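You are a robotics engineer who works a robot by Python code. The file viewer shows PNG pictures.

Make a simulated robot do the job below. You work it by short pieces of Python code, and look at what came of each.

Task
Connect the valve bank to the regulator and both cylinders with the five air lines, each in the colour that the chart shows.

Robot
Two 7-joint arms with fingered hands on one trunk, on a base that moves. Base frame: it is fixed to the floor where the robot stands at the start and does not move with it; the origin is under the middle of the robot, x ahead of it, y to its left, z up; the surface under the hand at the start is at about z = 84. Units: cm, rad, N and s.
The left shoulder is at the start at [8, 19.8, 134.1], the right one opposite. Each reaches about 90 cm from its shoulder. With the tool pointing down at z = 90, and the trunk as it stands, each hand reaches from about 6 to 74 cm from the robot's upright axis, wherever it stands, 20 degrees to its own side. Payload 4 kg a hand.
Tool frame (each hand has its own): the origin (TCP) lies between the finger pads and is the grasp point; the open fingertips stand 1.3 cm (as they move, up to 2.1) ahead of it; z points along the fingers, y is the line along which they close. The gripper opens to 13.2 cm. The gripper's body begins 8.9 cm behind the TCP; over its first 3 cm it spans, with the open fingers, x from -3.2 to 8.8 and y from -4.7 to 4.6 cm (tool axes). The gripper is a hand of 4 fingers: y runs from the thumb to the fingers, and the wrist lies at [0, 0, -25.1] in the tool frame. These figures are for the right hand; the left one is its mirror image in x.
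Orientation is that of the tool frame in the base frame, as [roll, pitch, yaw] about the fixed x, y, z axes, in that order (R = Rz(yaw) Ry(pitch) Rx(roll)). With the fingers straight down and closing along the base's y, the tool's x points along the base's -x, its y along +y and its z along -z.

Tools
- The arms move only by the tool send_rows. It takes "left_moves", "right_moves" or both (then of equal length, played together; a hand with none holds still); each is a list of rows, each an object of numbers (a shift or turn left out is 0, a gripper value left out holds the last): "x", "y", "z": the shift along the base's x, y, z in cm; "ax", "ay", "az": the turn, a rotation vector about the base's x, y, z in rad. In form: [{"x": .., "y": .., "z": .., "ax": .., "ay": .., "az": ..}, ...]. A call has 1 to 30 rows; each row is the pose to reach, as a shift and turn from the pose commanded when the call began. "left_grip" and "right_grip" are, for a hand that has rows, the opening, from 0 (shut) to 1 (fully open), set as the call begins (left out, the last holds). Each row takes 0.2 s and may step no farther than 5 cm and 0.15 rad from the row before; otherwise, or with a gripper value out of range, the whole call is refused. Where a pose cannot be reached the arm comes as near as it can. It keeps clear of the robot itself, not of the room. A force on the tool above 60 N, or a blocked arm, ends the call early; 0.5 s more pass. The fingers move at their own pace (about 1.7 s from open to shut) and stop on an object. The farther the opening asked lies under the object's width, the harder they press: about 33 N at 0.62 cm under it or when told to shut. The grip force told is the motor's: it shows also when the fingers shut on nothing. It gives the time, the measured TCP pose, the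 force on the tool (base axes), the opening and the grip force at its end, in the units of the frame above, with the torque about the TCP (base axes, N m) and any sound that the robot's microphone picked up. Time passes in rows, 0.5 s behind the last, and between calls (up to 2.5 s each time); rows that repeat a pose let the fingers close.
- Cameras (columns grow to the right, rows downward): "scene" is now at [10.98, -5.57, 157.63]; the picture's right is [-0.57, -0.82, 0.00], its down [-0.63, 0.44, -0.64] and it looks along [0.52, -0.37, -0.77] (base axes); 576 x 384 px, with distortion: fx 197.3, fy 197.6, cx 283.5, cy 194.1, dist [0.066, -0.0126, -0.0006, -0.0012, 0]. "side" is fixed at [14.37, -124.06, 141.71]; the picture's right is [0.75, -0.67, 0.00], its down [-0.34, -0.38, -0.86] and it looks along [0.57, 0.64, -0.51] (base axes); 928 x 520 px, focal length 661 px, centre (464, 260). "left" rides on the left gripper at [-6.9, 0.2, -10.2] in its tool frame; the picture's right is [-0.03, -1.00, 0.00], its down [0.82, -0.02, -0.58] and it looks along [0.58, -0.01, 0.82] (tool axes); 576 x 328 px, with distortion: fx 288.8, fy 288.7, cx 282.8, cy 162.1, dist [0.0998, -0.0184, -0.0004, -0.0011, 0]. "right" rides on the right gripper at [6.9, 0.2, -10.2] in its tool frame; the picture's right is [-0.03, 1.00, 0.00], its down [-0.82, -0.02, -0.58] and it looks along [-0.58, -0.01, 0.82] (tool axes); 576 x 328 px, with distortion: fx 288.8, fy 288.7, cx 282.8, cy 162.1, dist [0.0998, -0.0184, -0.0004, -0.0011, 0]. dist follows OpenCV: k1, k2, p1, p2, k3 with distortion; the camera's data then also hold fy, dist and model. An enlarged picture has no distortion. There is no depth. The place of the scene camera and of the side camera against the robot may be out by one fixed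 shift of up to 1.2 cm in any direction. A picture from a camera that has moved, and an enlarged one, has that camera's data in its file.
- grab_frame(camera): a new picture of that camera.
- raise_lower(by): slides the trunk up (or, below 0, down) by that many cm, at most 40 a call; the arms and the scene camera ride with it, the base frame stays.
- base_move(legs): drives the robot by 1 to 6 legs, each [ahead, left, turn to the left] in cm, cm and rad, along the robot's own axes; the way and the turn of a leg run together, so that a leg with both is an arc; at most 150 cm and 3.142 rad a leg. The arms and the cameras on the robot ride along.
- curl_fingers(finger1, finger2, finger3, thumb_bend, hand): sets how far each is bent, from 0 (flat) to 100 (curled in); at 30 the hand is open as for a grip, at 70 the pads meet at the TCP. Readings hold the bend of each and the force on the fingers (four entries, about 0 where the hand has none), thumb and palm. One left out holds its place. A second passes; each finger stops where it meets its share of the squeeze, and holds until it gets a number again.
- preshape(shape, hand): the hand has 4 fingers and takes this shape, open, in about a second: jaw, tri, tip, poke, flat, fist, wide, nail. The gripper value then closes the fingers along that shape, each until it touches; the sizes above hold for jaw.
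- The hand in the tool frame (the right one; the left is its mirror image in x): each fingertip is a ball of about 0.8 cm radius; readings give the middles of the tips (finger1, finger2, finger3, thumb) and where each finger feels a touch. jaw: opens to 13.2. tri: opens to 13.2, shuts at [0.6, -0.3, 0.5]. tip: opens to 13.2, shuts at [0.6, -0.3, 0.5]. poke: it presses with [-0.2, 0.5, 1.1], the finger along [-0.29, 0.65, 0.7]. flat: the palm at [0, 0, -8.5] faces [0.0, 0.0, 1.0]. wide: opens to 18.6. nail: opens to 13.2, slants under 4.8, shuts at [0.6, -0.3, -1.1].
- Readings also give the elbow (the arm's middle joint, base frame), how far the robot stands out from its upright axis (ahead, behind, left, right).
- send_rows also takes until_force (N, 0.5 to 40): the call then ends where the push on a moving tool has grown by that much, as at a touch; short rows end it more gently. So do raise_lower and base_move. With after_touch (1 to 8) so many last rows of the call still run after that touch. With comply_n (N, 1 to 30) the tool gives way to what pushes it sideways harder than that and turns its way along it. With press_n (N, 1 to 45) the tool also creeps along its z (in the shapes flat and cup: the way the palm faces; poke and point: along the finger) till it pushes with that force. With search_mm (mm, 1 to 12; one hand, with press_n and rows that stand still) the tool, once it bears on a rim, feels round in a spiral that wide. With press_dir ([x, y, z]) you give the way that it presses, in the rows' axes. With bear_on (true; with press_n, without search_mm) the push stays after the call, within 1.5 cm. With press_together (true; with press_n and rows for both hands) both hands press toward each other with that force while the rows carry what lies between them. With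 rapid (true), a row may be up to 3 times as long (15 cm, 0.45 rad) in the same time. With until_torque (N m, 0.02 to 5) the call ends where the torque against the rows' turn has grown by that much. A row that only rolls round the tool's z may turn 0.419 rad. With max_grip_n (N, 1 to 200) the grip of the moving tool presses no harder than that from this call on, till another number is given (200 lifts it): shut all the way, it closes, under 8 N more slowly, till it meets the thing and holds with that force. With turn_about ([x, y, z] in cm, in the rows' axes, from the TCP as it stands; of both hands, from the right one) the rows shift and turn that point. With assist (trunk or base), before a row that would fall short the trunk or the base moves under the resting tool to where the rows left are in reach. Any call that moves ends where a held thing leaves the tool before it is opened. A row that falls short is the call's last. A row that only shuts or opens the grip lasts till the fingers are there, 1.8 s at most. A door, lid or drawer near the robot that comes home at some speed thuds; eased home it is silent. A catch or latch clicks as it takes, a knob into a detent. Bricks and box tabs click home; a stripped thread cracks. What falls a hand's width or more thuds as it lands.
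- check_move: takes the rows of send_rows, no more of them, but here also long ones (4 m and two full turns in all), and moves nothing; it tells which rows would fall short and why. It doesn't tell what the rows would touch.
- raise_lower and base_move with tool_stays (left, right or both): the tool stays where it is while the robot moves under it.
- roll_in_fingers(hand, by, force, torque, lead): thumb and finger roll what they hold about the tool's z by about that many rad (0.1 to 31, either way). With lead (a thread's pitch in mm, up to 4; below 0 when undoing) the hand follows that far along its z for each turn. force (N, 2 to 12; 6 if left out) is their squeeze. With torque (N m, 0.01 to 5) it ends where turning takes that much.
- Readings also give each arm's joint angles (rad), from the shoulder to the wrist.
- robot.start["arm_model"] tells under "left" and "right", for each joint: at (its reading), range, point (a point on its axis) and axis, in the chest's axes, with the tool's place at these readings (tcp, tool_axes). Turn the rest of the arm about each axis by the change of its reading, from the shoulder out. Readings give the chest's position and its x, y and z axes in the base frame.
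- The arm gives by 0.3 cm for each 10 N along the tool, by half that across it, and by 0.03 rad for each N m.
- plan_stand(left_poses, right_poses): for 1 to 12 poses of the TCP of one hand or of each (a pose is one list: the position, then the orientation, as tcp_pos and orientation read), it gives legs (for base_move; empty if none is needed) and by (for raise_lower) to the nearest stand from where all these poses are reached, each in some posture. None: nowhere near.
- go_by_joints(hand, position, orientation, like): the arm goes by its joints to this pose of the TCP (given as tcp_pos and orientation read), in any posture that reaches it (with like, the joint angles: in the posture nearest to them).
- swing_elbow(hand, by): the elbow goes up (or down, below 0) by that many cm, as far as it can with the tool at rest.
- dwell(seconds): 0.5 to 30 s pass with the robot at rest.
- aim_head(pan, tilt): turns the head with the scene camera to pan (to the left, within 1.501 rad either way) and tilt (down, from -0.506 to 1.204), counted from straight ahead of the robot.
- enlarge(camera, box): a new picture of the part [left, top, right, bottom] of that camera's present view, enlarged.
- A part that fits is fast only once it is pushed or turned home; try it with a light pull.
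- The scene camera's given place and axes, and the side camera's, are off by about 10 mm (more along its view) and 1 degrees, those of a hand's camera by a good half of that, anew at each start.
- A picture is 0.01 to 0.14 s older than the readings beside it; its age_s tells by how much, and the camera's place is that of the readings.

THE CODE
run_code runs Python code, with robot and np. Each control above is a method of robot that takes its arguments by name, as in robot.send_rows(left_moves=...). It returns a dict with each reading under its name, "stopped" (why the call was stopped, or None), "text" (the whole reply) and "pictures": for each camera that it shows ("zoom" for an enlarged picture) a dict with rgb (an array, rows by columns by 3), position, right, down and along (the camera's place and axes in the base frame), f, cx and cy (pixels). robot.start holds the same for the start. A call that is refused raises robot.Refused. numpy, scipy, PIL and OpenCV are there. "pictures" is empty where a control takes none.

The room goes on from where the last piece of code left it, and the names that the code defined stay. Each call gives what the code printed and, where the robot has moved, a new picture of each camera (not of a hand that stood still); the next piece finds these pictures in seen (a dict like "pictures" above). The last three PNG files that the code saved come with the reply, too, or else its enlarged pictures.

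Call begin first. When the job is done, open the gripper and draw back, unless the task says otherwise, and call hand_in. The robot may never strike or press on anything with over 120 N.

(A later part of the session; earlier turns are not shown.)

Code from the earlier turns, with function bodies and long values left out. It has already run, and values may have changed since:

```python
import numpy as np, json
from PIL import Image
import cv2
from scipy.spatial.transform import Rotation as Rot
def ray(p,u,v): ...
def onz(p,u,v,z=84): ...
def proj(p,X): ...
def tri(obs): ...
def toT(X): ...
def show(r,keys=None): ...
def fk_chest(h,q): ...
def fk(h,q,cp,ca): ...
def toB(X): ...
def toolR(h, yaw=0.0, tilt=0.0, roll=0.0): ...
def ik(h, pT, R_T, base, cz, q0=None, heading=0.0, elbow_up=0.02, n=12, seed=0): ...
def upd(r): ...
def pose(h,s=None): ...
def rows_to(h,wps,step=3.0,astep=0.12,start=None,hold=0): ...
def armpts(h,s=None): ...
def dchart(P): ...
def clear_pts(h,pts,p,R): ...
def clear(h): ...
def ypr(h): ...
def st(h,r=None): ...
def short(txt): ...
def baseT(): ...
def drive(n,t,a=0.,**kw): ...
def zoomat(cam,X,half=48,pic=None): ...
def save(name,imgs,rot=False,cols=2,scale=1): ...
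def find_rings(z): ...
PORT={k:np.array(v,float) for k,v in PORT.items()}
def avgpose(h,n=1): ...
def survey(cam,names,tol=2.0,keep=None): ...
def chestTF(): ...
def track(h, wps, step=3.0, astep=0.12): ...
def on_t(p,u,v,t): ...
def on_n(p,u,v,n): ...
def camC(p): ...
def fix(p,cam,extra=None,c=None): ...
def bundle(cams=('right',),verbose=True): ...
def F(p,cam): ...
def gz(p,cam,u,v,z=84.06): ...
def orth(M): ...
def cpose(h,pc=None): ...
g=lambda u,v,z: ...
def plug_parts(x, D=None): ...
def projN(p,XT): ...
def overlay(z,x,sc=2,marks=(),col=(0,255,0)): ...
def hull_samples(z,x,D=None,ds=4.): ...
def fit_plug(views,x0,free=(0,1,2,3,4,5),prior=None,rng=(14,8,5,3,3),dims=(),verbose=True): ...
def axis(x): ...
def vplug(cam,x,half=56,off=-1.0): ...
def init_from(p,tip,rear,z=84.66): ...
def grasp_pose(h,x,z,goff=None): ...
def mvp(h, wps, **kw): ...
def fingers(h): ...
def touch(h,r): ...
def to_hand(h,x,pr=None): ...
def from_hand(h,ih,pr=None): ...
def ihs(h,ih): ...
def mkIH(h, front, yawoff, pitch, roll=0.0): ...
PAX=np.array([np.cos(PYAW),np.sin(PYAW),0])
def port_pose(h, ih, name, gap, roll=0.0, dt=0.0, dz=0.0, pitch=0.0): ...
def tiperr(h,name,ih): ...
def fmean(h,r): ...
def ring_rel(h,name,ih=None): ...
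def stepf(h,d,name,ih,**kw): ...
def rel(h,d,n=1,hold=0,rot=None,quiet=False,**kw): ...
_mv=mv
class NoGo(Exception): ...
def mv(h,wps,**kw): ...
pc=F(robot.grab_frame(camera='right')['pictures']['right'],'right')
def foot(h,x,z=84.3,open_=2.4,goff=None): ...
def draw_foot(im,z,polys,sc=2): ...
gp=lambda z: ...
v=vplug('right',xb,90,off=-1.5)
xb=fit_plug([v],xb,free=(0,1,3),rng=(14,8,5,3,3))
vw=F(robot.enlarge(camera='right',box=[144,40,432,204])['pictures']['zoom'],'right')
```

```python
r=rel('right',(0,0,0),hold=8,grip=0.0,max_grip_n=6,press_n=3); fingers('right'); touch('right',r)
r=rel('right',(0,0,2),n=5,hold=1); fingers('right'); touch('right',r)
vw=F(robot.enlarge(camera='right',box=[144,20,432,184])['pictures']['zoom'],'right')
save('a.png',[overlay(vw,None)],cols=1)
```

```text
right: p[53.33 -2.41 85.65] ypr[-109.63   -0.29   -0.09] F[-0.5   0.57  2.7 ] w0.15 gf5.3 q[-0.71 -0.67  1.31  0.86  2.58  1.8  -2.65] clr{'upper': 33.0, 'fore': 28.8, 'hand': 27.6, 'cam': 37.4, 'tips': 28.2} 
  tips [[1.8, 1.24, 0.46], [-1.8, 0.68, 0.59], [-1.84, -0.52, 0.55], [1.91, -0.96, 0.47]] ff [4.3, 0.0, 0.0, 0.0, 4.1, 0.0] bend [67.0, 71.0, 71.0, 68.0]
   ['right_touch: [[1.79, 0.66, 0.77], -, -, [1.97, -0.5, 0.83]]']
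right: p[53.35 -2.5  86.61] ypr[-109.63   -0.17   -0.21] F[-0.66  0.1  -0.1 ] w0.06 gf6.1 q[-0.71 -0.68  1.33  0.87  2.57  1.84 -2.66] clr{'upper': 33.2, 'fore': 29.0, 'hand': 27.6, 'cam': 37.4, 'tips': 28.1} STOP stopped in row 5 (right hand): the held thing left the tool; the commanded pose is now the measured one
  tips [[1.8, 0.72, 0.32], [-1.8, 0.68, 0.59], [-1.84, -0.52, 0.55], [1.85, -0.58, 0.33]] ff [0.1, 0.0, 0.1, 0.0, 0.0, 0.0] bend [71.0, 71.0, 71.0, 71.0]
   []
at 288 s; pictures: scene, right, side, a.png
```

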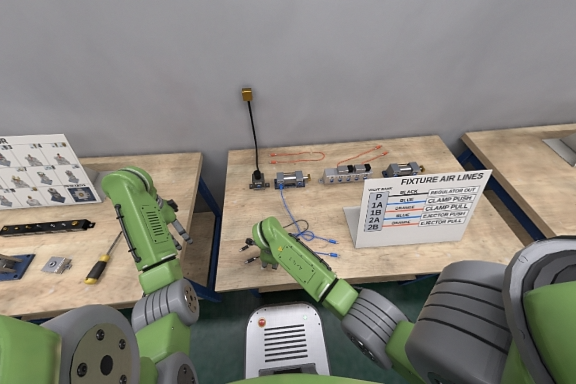

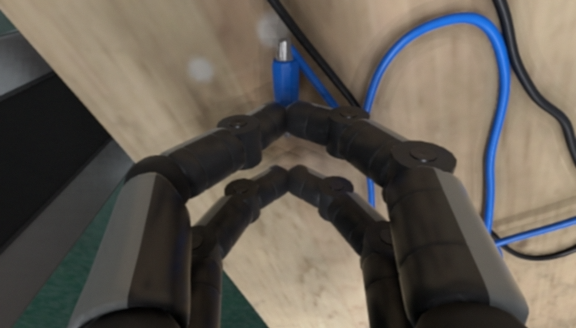

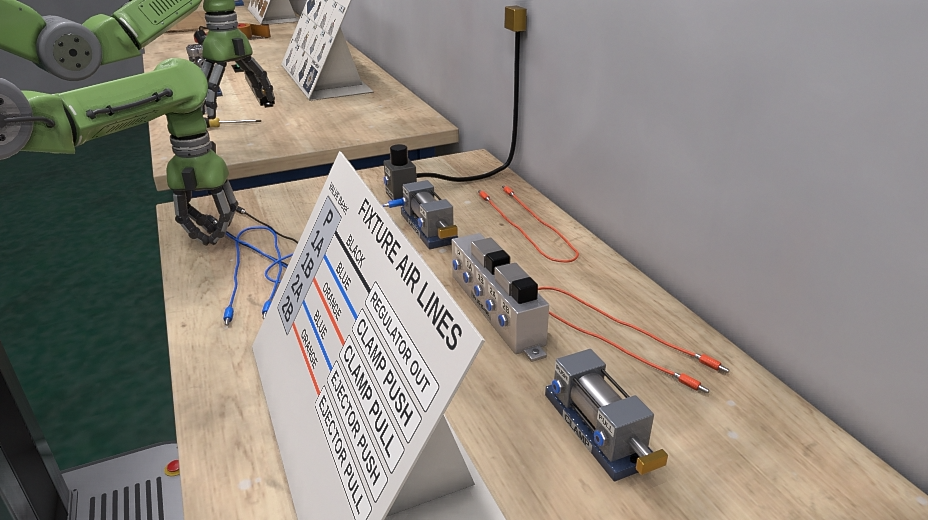

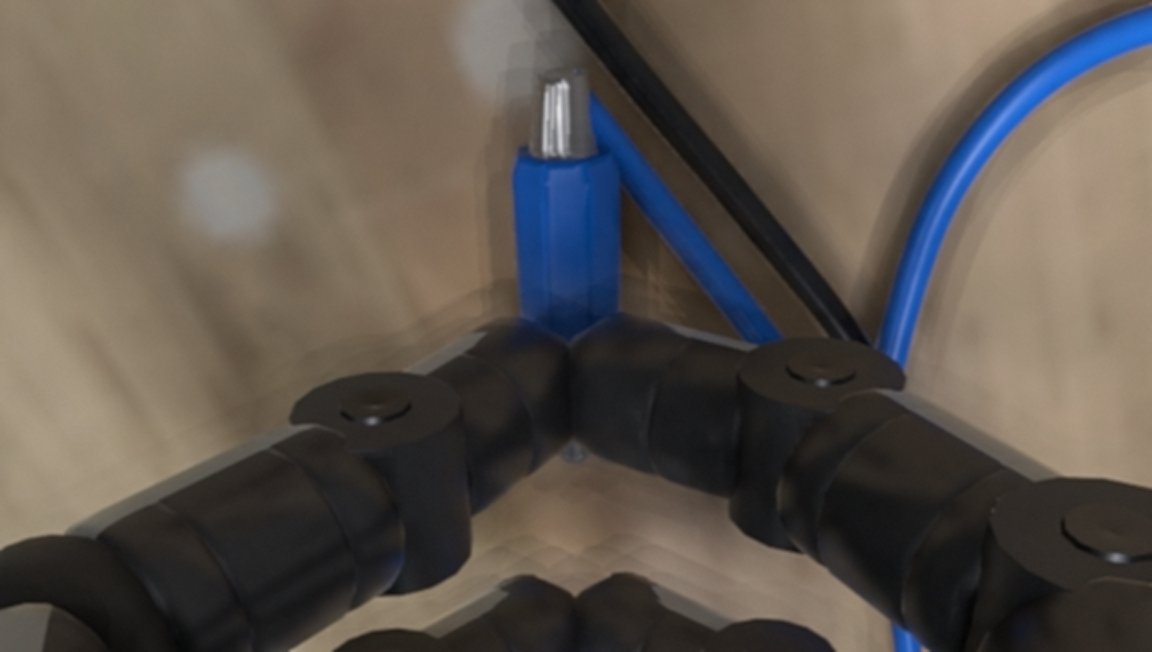

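```python
r=rel('right',(0,0,0),hold=3,grip=0.15)
r=rel('right',(0,0,-1.5),n=10,until_force=2.5); fingers('right')
r=rel('right',(0,0,0),hold=8,grip=0.0,max_grip_n=6,press_n=3); fingers('right'); touch('right',r)
p,R=pose('right'); pin=p+R@np.array([1.8,0,0]); print(pin)
wps=[]
for s,(dn,dt,da) in enumerate([(-1.5,0.3,0),(-3,0,-15),(-4.2,-1.3,-40),(-4.8,-3,-65),(-5,-4.2,-80)]):
    R2=Rot.from_euler('z',np.radians(da)).as_matrix()@R; wps.append((pin+[dn,dt,0.0]-R2@np.array([1.8,0,0]),R2))
r=mv('right',wps,step=0.6,astep=0.08,press_n=1.5); fingers('right'); touch('right',r)
```

```text
right: p[53.36 -2.49 86.61] ypr[-109.63   -0.17   -0.09] F[ 0.66 -0.1   0.6 ] w1.91 gf0.1 q[-0.71 -0.68  1.33  0.87  2.57  1.84 -2.66] clr{'upper': 33.2, 'fore': 29.0, 'hand': 27.7, 'cam': 37.4, 'tips': 28.1} 
right: p[53.27 -2.45 85.71] ypr[-109.63   -0.17   -0.09] F[-0.26 -0.5   1.  ] w1.9 gf0.0 q[-0.71 -0.67  1.3   0.86  2.58  1.81 -2.65] clr{'upper': 33.0, 'fore': 28.8, 'hand': 27.6, 'cam': 37.4, 'tips': 28.1} STOP stopped in row 9 (right hand): the force on the tool changed by as much as was asked; the commanded pose now lies on the row's line, as far along as the tool got
  tips [[1.83, 1.72, 0.51], [-1.79, 1.85, 0.49], [-1.77, -1.89, 0.42], [1.73, -1.77, 0.55]] ff [0.0, 0.0, 0.0, 0.1, 0.0, 0.1] bend [64.0, 64.0, 64.0, 64.0]
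right: p[53.3  -2.45 85.66] ypr[-109.63   -0.29   -0.09] F[0.92 0.09 3.9 ] w0.16 gf5.2 q[-0.71 -0.67  1.3   0.86  2.58  1.81 -2.65] clr{'upper': 33.0, 'fore': 28.7, 'hand': 27.6, 'cam': 37.4, 'tips': 28.1} 
  tips [[1.77, 1.25, 0.41], [-1.8, 0.47, 0.62], [-1.77, -0.59, 0.57], [1.82, -1.03, 0.53]] ff [5.7, 0.1, 0.0, 0.0, 5.1, 0.1] bend [68.0, 71.0, 70.0, 68.0]
   ['right_touch: [[1.73, 0.77, 0.76], -, -, [1.94, -0.58, 0.8]]']
[53.9  -0.76 85.67]
right: p[47.2  -4.66 86.12] ypr[170.38  -0.46  -0.03] F[0.48 0.79 1.9 ] w0.01 gf4.2 q[-0.81 -0.85  1.19  1.22  2.54  1.88 -1.19] clr{'upper': 35.0, 'fore': 30.1, 'hand': 27.1, 'cam': 27.3, 'tips': 26.8} 
  tips [[1.78, 0.63, 0.41], [-1.8, 0.47, 0.62], [-1.77, -0.59, 0.57], [1.77, -0.61, 0.43]] ff [0.0, 0.1, 0.0, 0.1, 0.0, 0.1] bend [71.0, 71.0, 70.0, 71.0]
   []
at 300 s; pictures: scene, right, side
```

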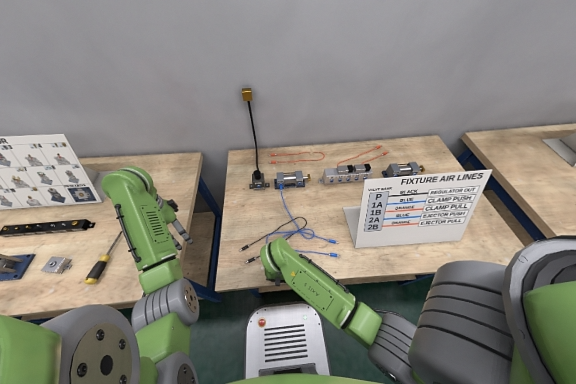

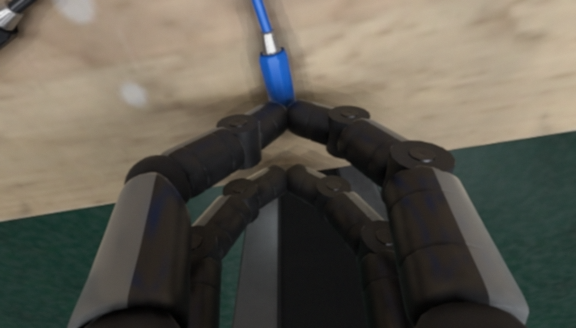

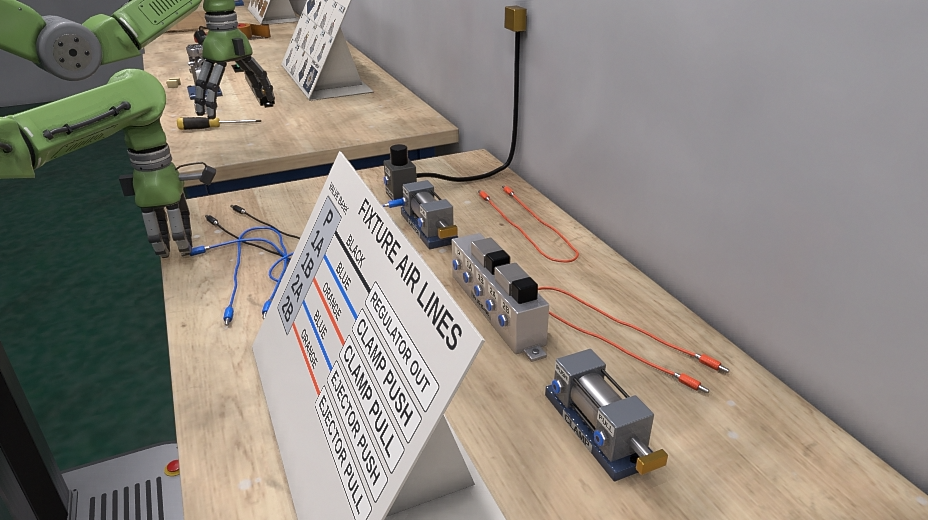

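```python
r=rel('right',(0,0,3.5),n=4)
r=upd(robot.preshape(shape='nail',hand='right'))
pc=F(robot.grab_frame(camera='right')['pictures']['right'],'right')
def blob_init(p,col,near,cam):
    pass
Image.fromarray(pc['rgb']).save('a.png')
xb=np.array([49.3,-4.9,84.66,np.radians(178),0,0])
r=mvp('right',[grasp_pose('right',xb,88.0)],grip=0.19,hold=8,max_grip_n=20); fingers('right')
v=vplug('right',xb,110,off=-1.5); xb=fit_plug([v],xb,free=(0,1,3),rng=(40,30,24,14,8,5,3,3))
save('a.png',[draw_foot(overlay(v,xb),v,foot('right',xb))])
```

```text
right: p[46.98 -4.77 86.31] ypr[170.38  -0.46  -0.03] F[ 0.16  0.79 -0.4 ] w0.01 gf6.3 q[-0.81 -0.85  1.19  1.23  2.53  1.88 -1.19] clr{'upper': 35.0, 'fore': 30.1, 'hand': 27.1, 'cam': 27.2, 'tips': 26.8} STOP stopped in row 2 (right hand): the held thing left the tool; the commanded pose is now the measured one
right: p[52.54 -4.99 87.97] ypr[178.23  -0.17  -0.21] F[-0.28  0.54  0.4 ] w2.37 gf0.0 q[-0.67 -0.74  1.24  1.1   2.5   1.96 -1.5 ] clr{'upper': 33.6, 'fore': 28.0, 'hand': 25.5, 'cam': 27.3, 'tips': 25.8} 
  tips [[1.86, 1.71, -1.21], [-1.8, 1.68, -1.34], [-1.76, -1.65, -1.32], [1.83, -2.0, -1.22]] ff [0.1, 0.1, 0.0, 0.1, 0.0, 0.0] bend [71.0, 71.0, 71.0, 52.0]
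fit [48.84 -5.46 84.66] [166.55   0.     0.  ] n 14 med 0.46 {}
at 304 s; pictures: scene, right, side, a.png
```

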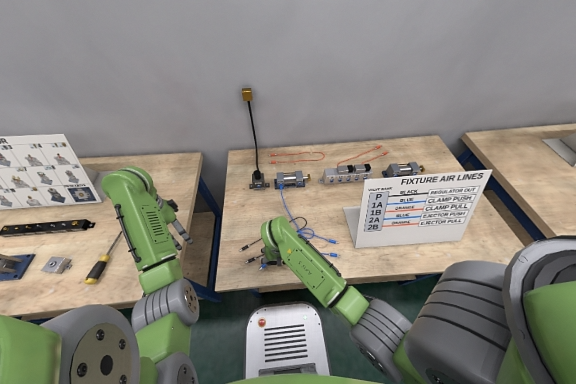

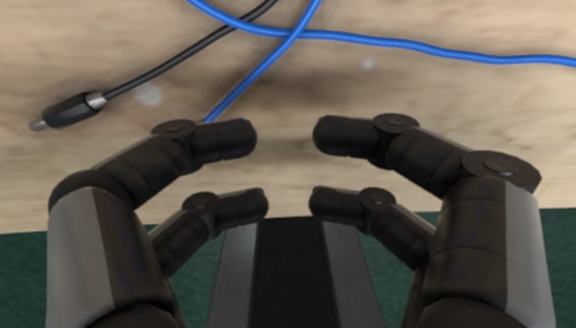

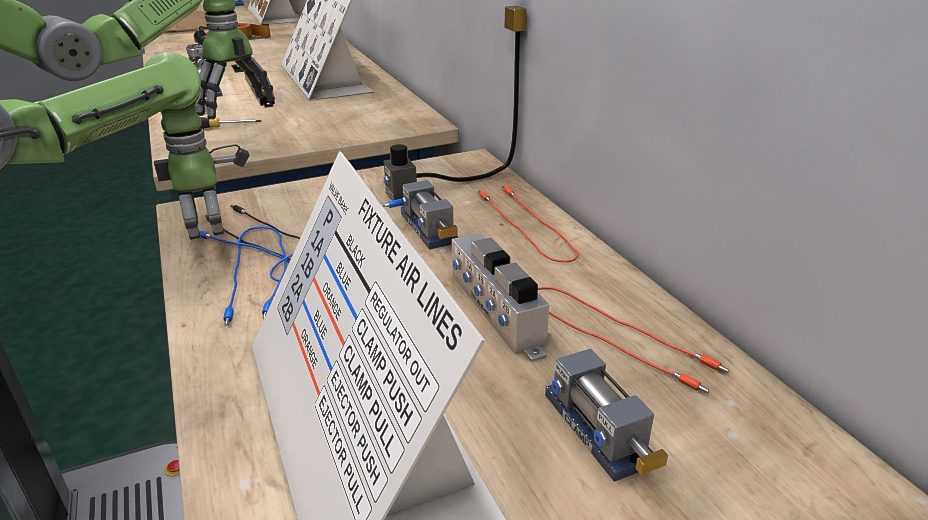

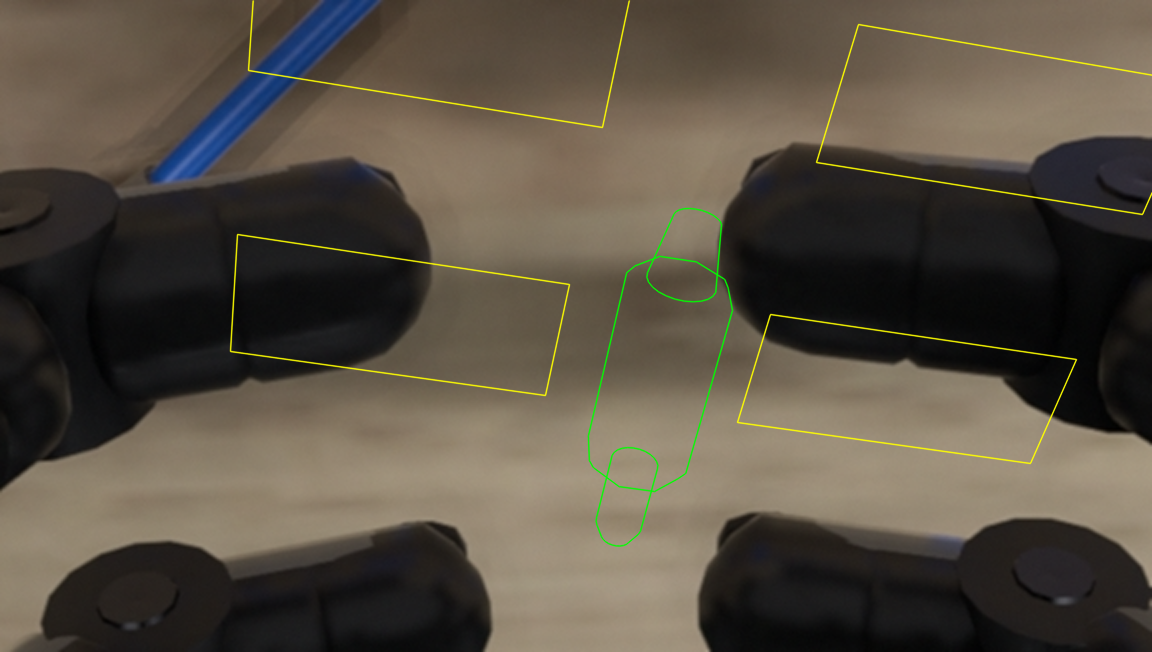

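```python
_rel=rel
def rel(h,d,may_stop=False,**kw):
    r=_rel(h,d,**kw)
    if r['stopped'] and not(may_stop or ('until_force' in kw and 'as much as was asked' in r['stopped'])): raise NoGo(r['stopped'])
    return r
def mv(h,wps,**kw):
    r=_mv(h,wps,**kw)
    if r is None or r['stopped']: raise NoGo(r and r['stopped'])
    return r
r=mv('right',[((52,-1,92),toolR('right',np.radians(150)))],grip=0.6,hold=3)
```

```text
right: p[51.96 -1.03 92.07] ypr[149.81   0.06   0.21] F[ 0.6  -0.54  0.3 ] w7.93 gf0.1 q[-0.77 -0.67  1.27  1.12  2.4   2.14 -1.01] clr{'upper': 32.9, 'fore': 31.0, 'hand': 30.1, 'cam': 28.2, 'tips': 30.0}
at 306 s; pictures: scene, right, side
```

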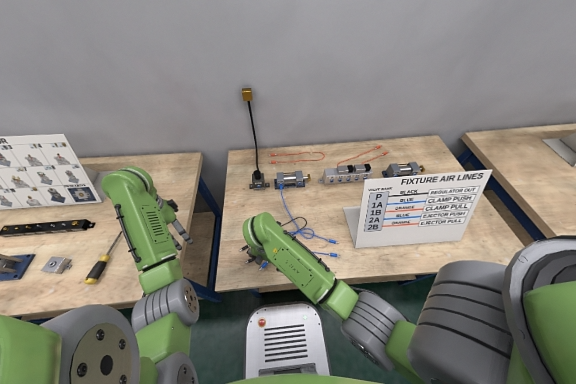

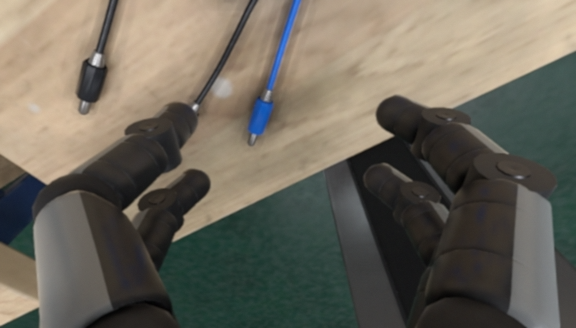

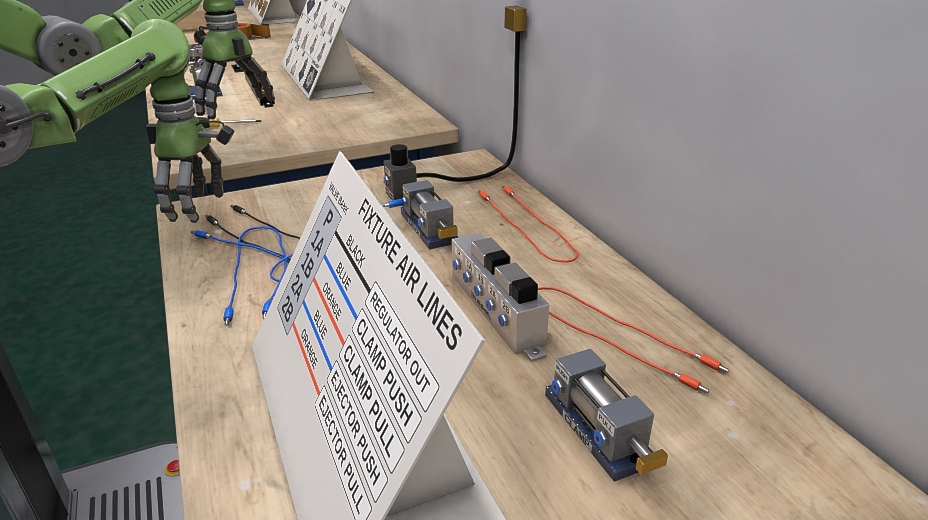

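```python
pc=F(robot.grab_frame(camera='right')['pictures']['right'],'right')
xb=init_from(pc,(251,143),(269,93))
v=vplug('right',xb,110,off=-2); xb=fit_plug([v],xb,free=(0,1,3),rng=(14,8,5,3,3))
save('a.png',[draw_foot(overlay(v,xb),v,foot('right',xb))])
```

```text
len 4.18
fit [50.73  2.18 84.66] [128.9   0.    0. ] n 84 med 0.3 {}
at 306 s; pictures: a.png
```

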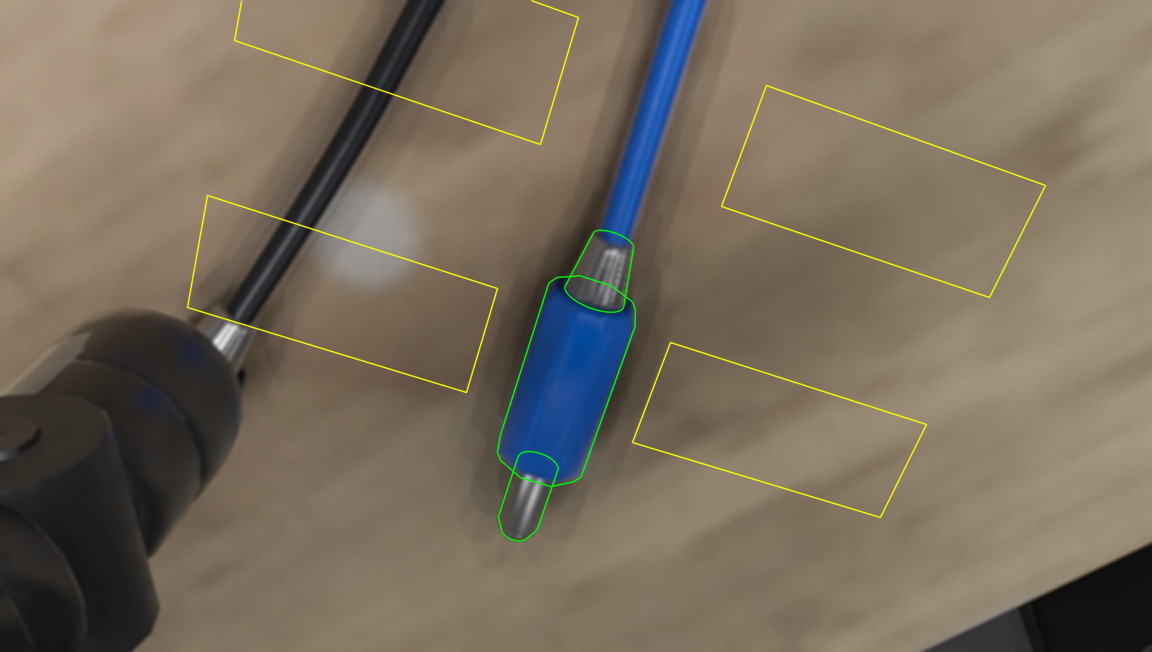

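```python
def in_tool(h,pc,u,v,xplane):
    p,R=cpose(h,pc); o,d=ray(F(pc,h),u,v); o=R.T@(toT(o)-p); d=R.T@toT(d); return o+d*(xplane-o[0])/d[0]
pc0=robot.grab_frame(camera='right')['pictures']['right']
print('open 2.4',in_tool('right',pc0,172,127,2.7),in_tool('right',pc0,393,122,2.7),in_tool('right',pc0,490,166,2.8))
print('shut',in_tool('right',pc0,212,198,-0.9),in_tool('right',pc0,361,193,-0.9),in_tool('right',pc0,460,159,2.8))
def hover(h,x,z=87.5,goff=None,name='a.png'):
    mvp(h,[grasp_pose(h,x,z,goff)],grip=0.19,hold=8,max_grip_n=20,quiet=True)
    v=vplug(h,x,100,off=-1.8); x=fit_plug([v],x,free=(0,1,3),rng=(24,14,8,5,3,3))
    save(name,[draw_foot(overlay(v,x),v,foot(h,x,goff=goff))]); return x
def grasp(h,x,goff=None,force=8):
    mvp(h,[grasp_pose(h,x,85.0,goff)],hold=2,quiet=True)
    v=vplug(h,x,100,off=-1.5); x=fit_plug([v],x,free=(0,1,3),rng=(20,14,8,5,3,3))
    p0=cpose(h)[0]; tgt=grasp_pose(h,x,84.6,goff); print('last correction',tgt[0]-p0)
    if np.linalg.norm((tgt[0]-p0)[:2])<0.5: mvp(h,[tgt],hold=1,quiet=True)
    r=rel(h,(0,0,-1.4),n=10,until_force=2.5,quiet=True); print('touch z',pose(h)[0][2]); fingers(h)
    r=rel(h,(0,0,0),hold=8,grip=0.0,max_grip_n=force,press_n=3); fingers(h); touch(h,r)
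    r=rel(h,(0,0,2.4),n=5,hold=1,quiet=True)
    r=rel(h,(0,0,0),hold=3,max_grip_n=16,grip=0.0); fingers(h); touch(h,r)
    return x
xb=hover('right',xb)
xb=grasp('right',xb)
```

```text
open 2.4 [ 2.7  -4.06 -1.99] [ 2.7   3.74 -2.06] [ 2.8   5.28 -4.91]
shut [-0.9  -3.29 -1.77] [-0.9   3.19 -1.71] [ 2.8   4.71 -4.56]
fit [50.79  2.22 84.66] [129.03   0.     0.  ] n 99 med 0.47 {}
fit [50.74  1.98 84.66] [129.11   0.     0.  ] n 104 med 0.5 {}
last correction [ 0.09  0.02 -0.38]
right: p[52.9  -0.4  83.76] ypr[128.84   0.29   0.03] F[-0.6  -0.41  1.6 ] w2.45 gf0.1 q[-0.77 -0.47  0.96  1.07  2.54  1.89 -0.51] clr{'upper': 31.2, 'fore': 29.1, 'hand': 29.5, 'cam': 26.3, 'tips': 30.2} STOP stopped in row 9 (right hand): the force on the tool changed by as much as was asked; the commanded pose now lies on the row's line, as far along as the tool got
touch z 83.76
  tips [[1.73, 2.02, -1.1], [-1.76, 2.02, -1.06], [-1.78, -1.99, -1.07], [1.97, -2.02, -1.14]] ff [0.0, 0.1, 0.3, 0.1, 0.0, 0.0] bend [68.0, 68.0, 68.0, 52.0]
right: p[52.85 -0.33 83.68] ypr[128.73   0.29   0.09] F[0.64 0.94 3.3 ] w0.22 gf7.7 q[-0.77 -0.47  0.96  1.07  2.54  1.89 -0.51] clr{'upper': 31.2, 'fore': 29.1, 'hand': 29.6, 'cam': 26.4, 'tips': 30.2} 
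  tips [[1.81, 0.49, -0.96], [-1.76, 1.17, -1.09], [-1.77, -1.12, -1.14], [1.83, -0.98, -0.91]] ff [0.6, 6.0, 7.0, 0.0, 1.4, 0.0] bend [76.0, 73.0, 73.0, 60.0]
   ['right_touch: [[1.82, 0.47, -0.29], [-1.94, 0.49, -1.04], [-1.8, -0.67, -1.0], [2.11, -0.74, -0.3]]']
right: p[52.97 -0.23 86.01] ypr[128.9    0.34   0.21] F[-0.44 -0.25 -0.4 ] w0.13 gf16.4 q[-0.77 -0.5   1.02  1.09  2.5   1.97 -0.55] clr{'upper': 31.5, 'fore': 29.6, 'hand': 29.9, 'cam': 26.6, 'tips': 30.4} 
  tips [[1.81, 0.49, -0.96], [-1.82, 1.24, -1.22], [-1.82, -1.08, -1.22], [1.83, -0.98, -0.91]] ff [0.0, 13.8, 14.4, 0.0, 0.0, 0.0] bend [76.0, 74.0, 73.0, 60.0]
   ['right_touch: [-, [-1.98, 0.62, -1.22], [-1.79, -0.61, -1.25], -]']
at 317 s; pictures: scene, right, side, a.png
```

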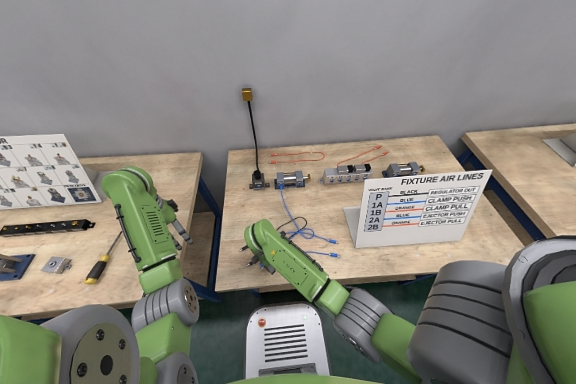

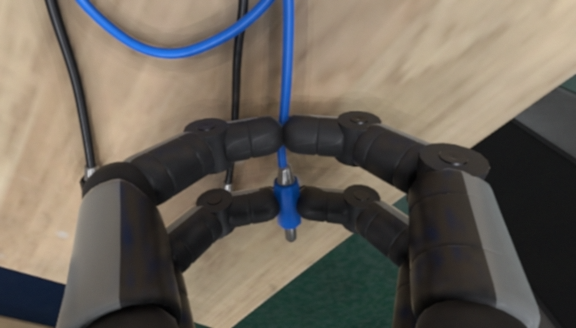

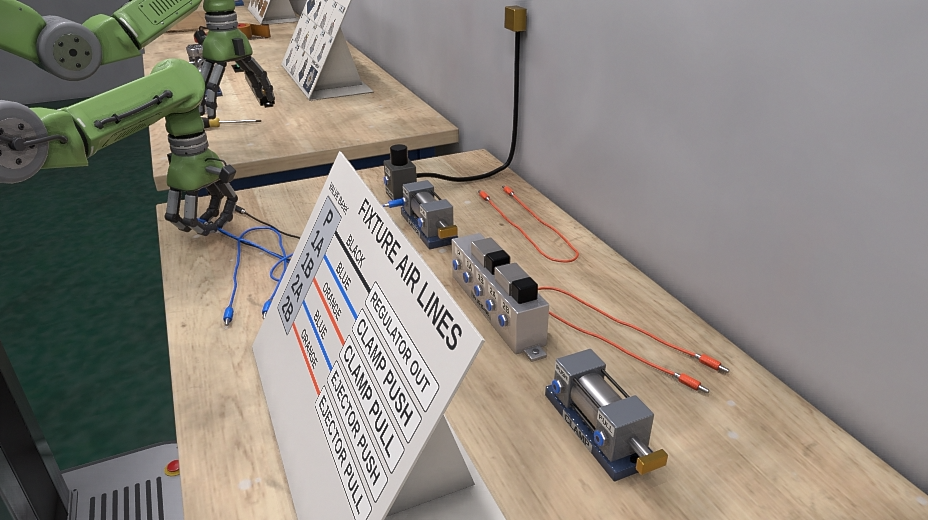

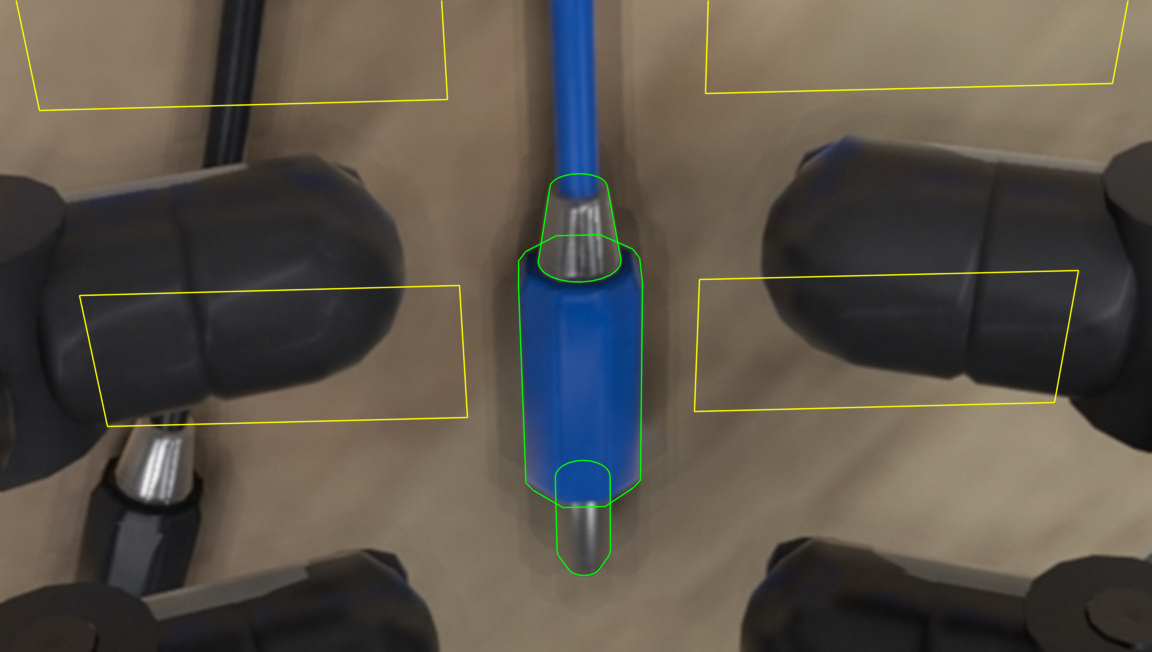

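```python
r=mv('right',[((53,0,95),None),((55,0,104),toolR('right',np.radians(100)))],step=1.5); fingers('right')
a=F(zoomat('side',(65,-8,92),200),'side'); save('a.png',[a])
```

```text
right: p[ 54.72  -0.05 104.13] ypr[100.08  -0.11   0.15] F[-0.03  0.41 -0.2 ] w0.15 gf16.7 q[-0.73 -0.6   1.52  1.06  2.04  2.64 -0.54] clr{'upper': 33.2, 'fore': 33.0, 'hand': 32.0, 'cam': 28.2, 'tips': 31.7} 
  tips [[1.81, 0.49, -0.96], [-1.82, 1.24, -1.22], [-1.82, -1.08, -1.22], [1.83, -0.98, -0.91]] ff [0.1, 13.7, 14.5, 0.1, 0.0, 0.0] bend [76.0, 74.0, 73.0, 61.0]
at 321 s; pictures: scene, right, side, a.png
```

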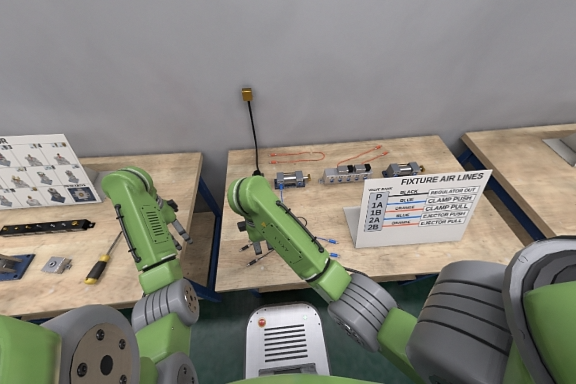

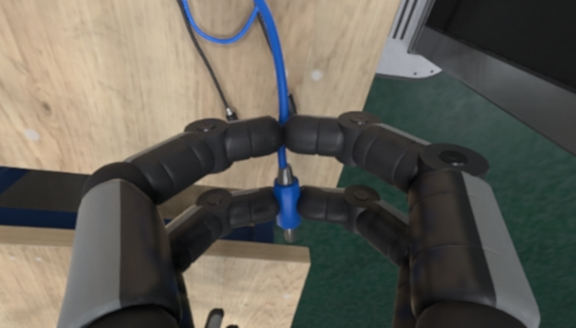

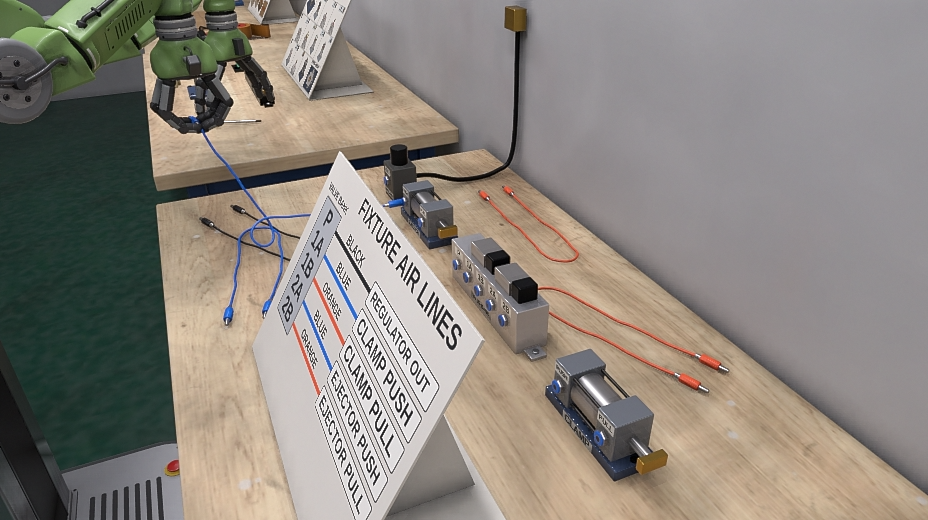

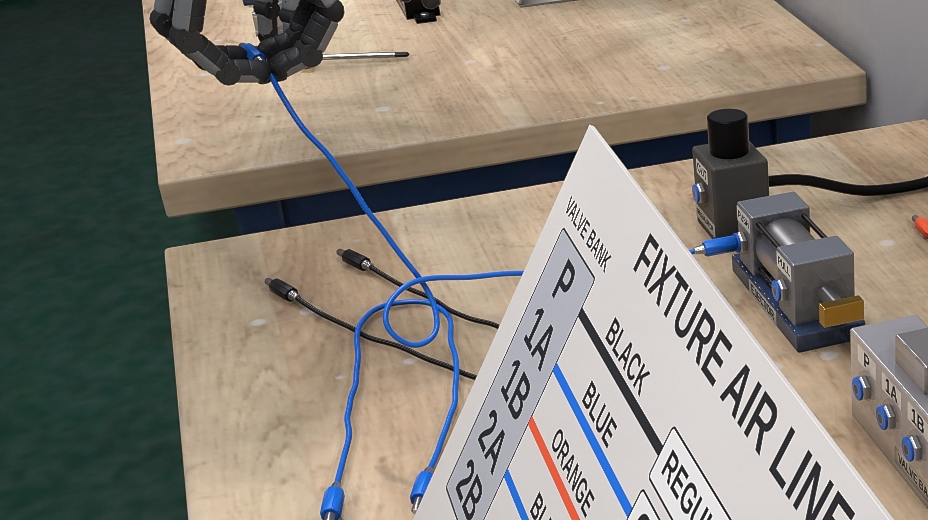

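```python
ims=[]
for n_ in (13,8):
    r=drive(n_,-3,until_force=2.5); st('right',r)
    p,R=pose('right'); print('span',np.linalg.norm(p+R@np.array([1.8,0,-1.1])-(PORT['EPUSH']-3.4*PAX)))
    ims.append(F(zoomat('side',(62,-6,94),200),'side'))
    if r['stopped']: break
save('a.png',ims,cols=1)
```

```text
base [12.98 -2.99  0.  ] None
right: p[ 47.27   0.67 103.92] ypr[99.51 -0.29 -0.09] F[ 0.92 -0.23 -0.8 ] w0.15 gf16.3 q[-0.74 -0.6   1.52  1.07  2.04  2.64 -0.53] clr{'upper': 39.8, 'fore': 38.8, 'hand': 35.5, 'cam': 32.2, 'tips': 34.6} 
span 40.021646445383524
base [ 7.66 -3.46 -0.01] None
right: p[ 42.18   0.66 104.05] ypr[99.45 -0.4  -0.21] F[ 0.06 -0.82 -0.2 ] w0.15 gf16.0 q[-0.74 -0.6   1.52  1.07  2.04  2.64 -0.53] clr{'upper': 44.2, 'fore': 42.6, 'hand': 37.9, 'cam': 35.0, 'tips': 36.6} 
span 44.655294492361634
at 327 s; pictures: scene, right, left, side, a.png
```

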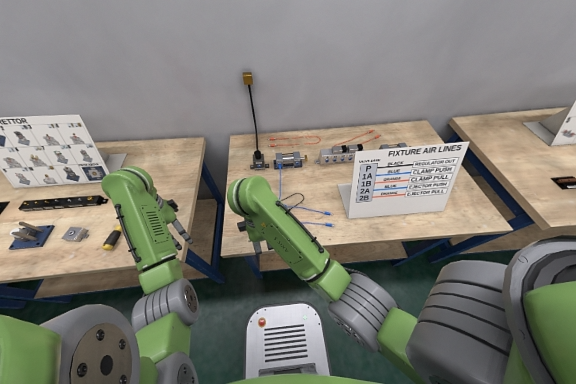

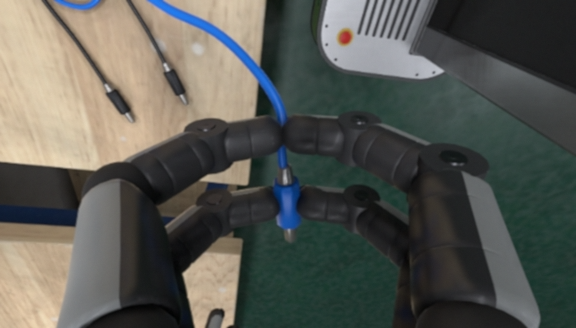

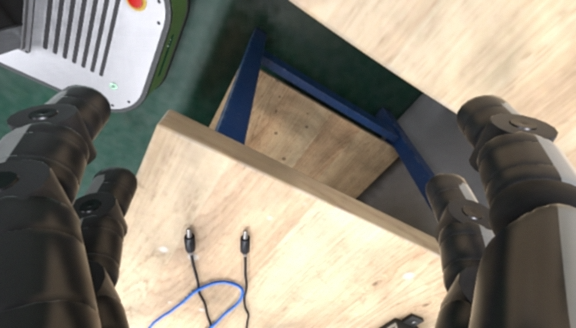

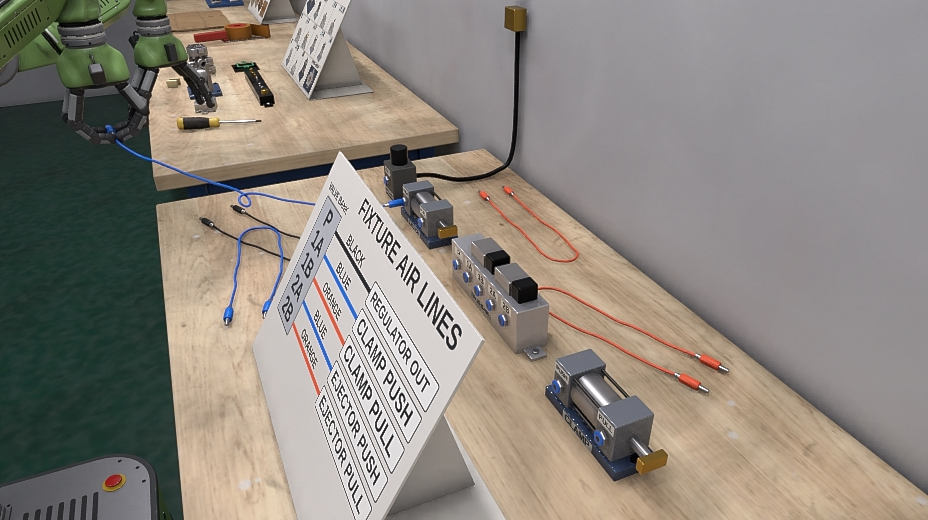

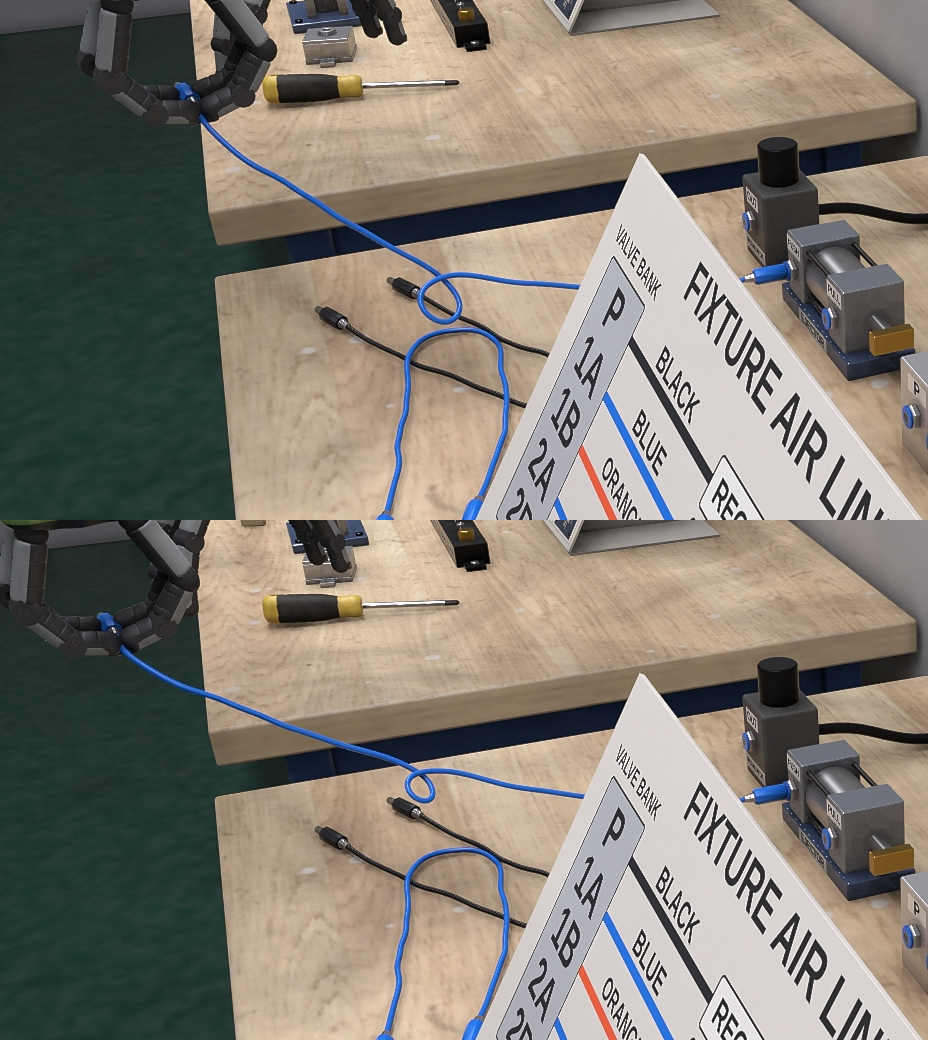

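```python
r=mv('right',[((42,0,104),toolR('right',np.radians(165)))],step=1.5)
ims=[]
for i in range(4):
    r=rel('right',(-1.1,0.6,0.3),n=2,hold=3,until_force=3,quiet=True)
    p,R=pose('right'); f=fmean('right',r); print('span',np.linalg.norm(p+R@np.array([1.8,0,-1.1])-(PORT['EPUSH']-3.4*PAX)),f)
    ims.append(F(zoomat('side',(63,-5,95),120),'side'))
    if r['stopped'] or np.linalg.norm(f)>2: break
save('a.png',ims,cols=2,scale=0.7)
```

```text
right: p[ 41.91  -0.04 103.98] ypr[165.34   0.4    0.09] F[-0.63 -0.31 -1.  ] w0.15 gf16.0 q[-0.72 -0.7   1.68  0.96  2.13  2.54 -1.61] clr{'upper': 44.9, 'fore': 42.2, 'hand': 37.4, 'cam': 35.8, 'tips': 36.1} 
span 44.73328465953332 [ 0.11  0.52 -0.63]
span 45.926880956817776 [ 0.22  0.08 -0.7 ]
span 47.15481897072959 [ 0.53 -0.21 -0.86]
span 48.29125086115112 [ 0.63 -0.36 -0.79]
at 334 s; pictures: scene, right, side, a.png
```

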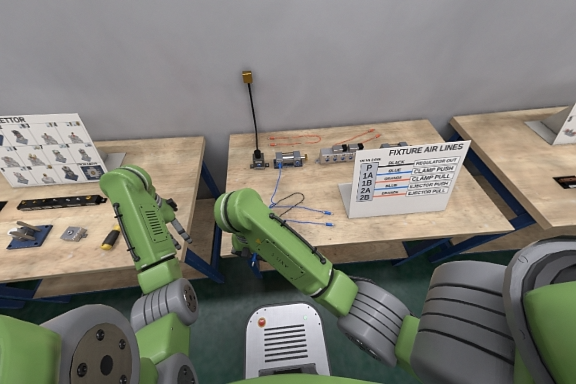

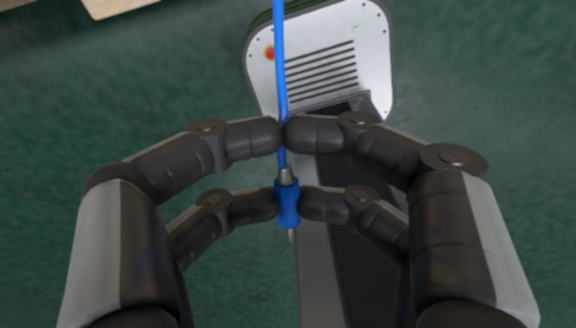

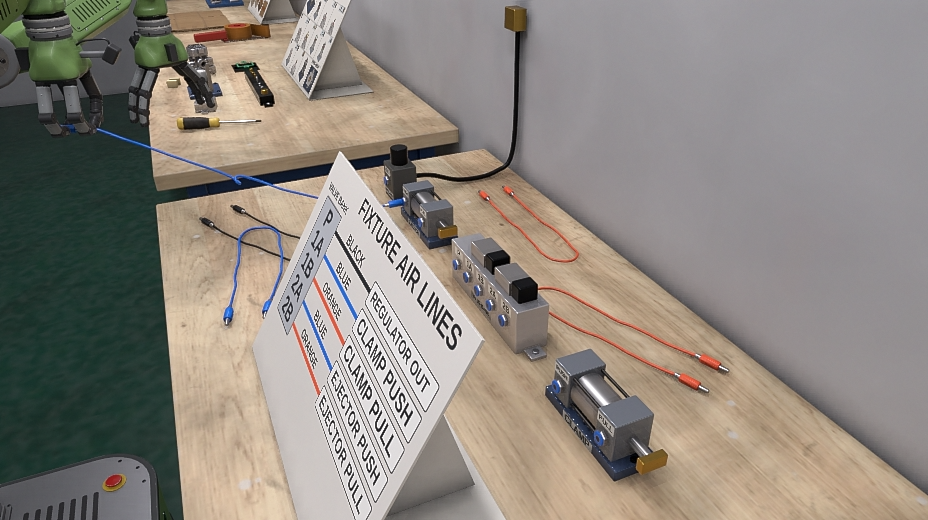

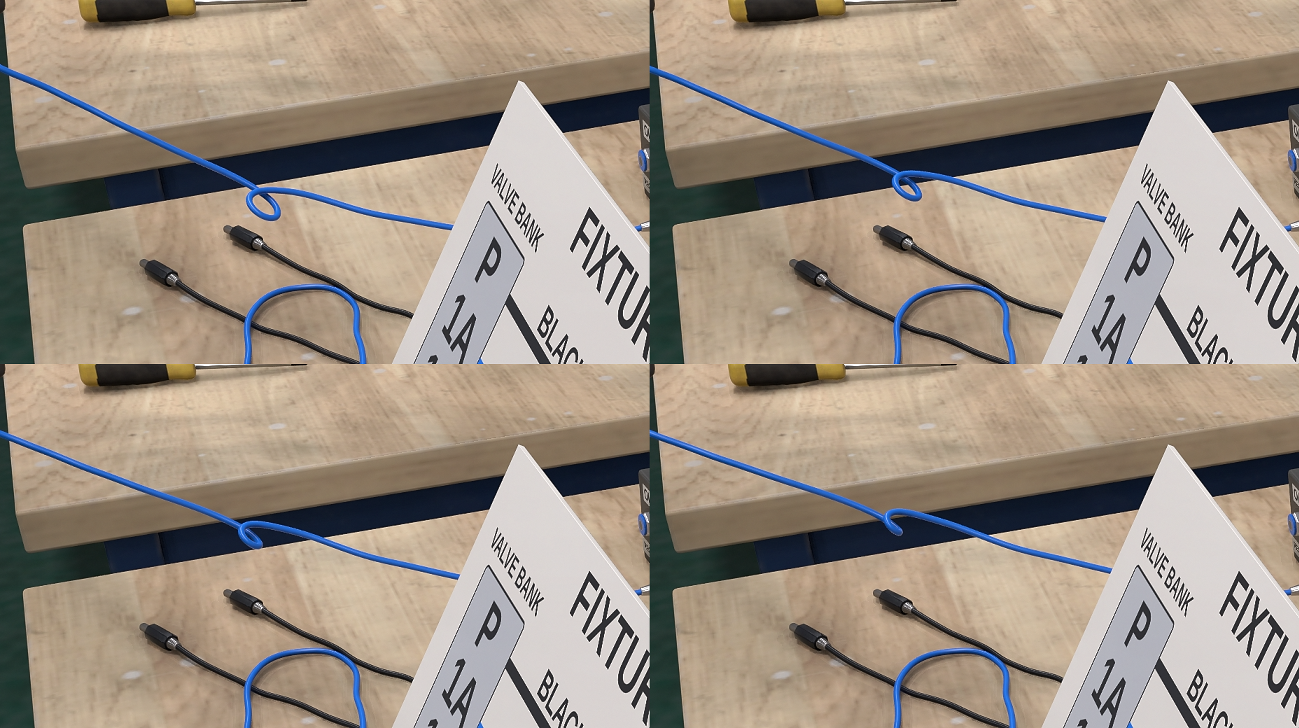

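```python
ims=[]
for i in range(4):
    r=rel('right',(-0.9,0.5,0.2),n=2,hold=3,until_force=3,quiet=True)
    p,R=pose('right'); f=fmean('right',r); print('span',np.linalg.norm(p+R@np.array([1.8,0,-1.1])-(PORT['EPUSH']-3.4*PAX)),f)
    ims.append(F(zoomat('side',(61,-4,96),120),'side'))
    if r['stopped'] or np.linalg.norm(f)>2.2: break
save('a.png',ims,cols=2,scale=0.7)
```

```text
span 49.41222755421566 [ 0.48  0.26 -0.78]
span 50.338972805512775 [ 0.62 -0.35 -0.91]
span 51.40968503838228 [ 0.76 -0.23 -1.45]
span 52.278233150504356 [ 1.3  -0.43 -1.5 ]
at 339 s; pictures: scene, right, side, a.png
```

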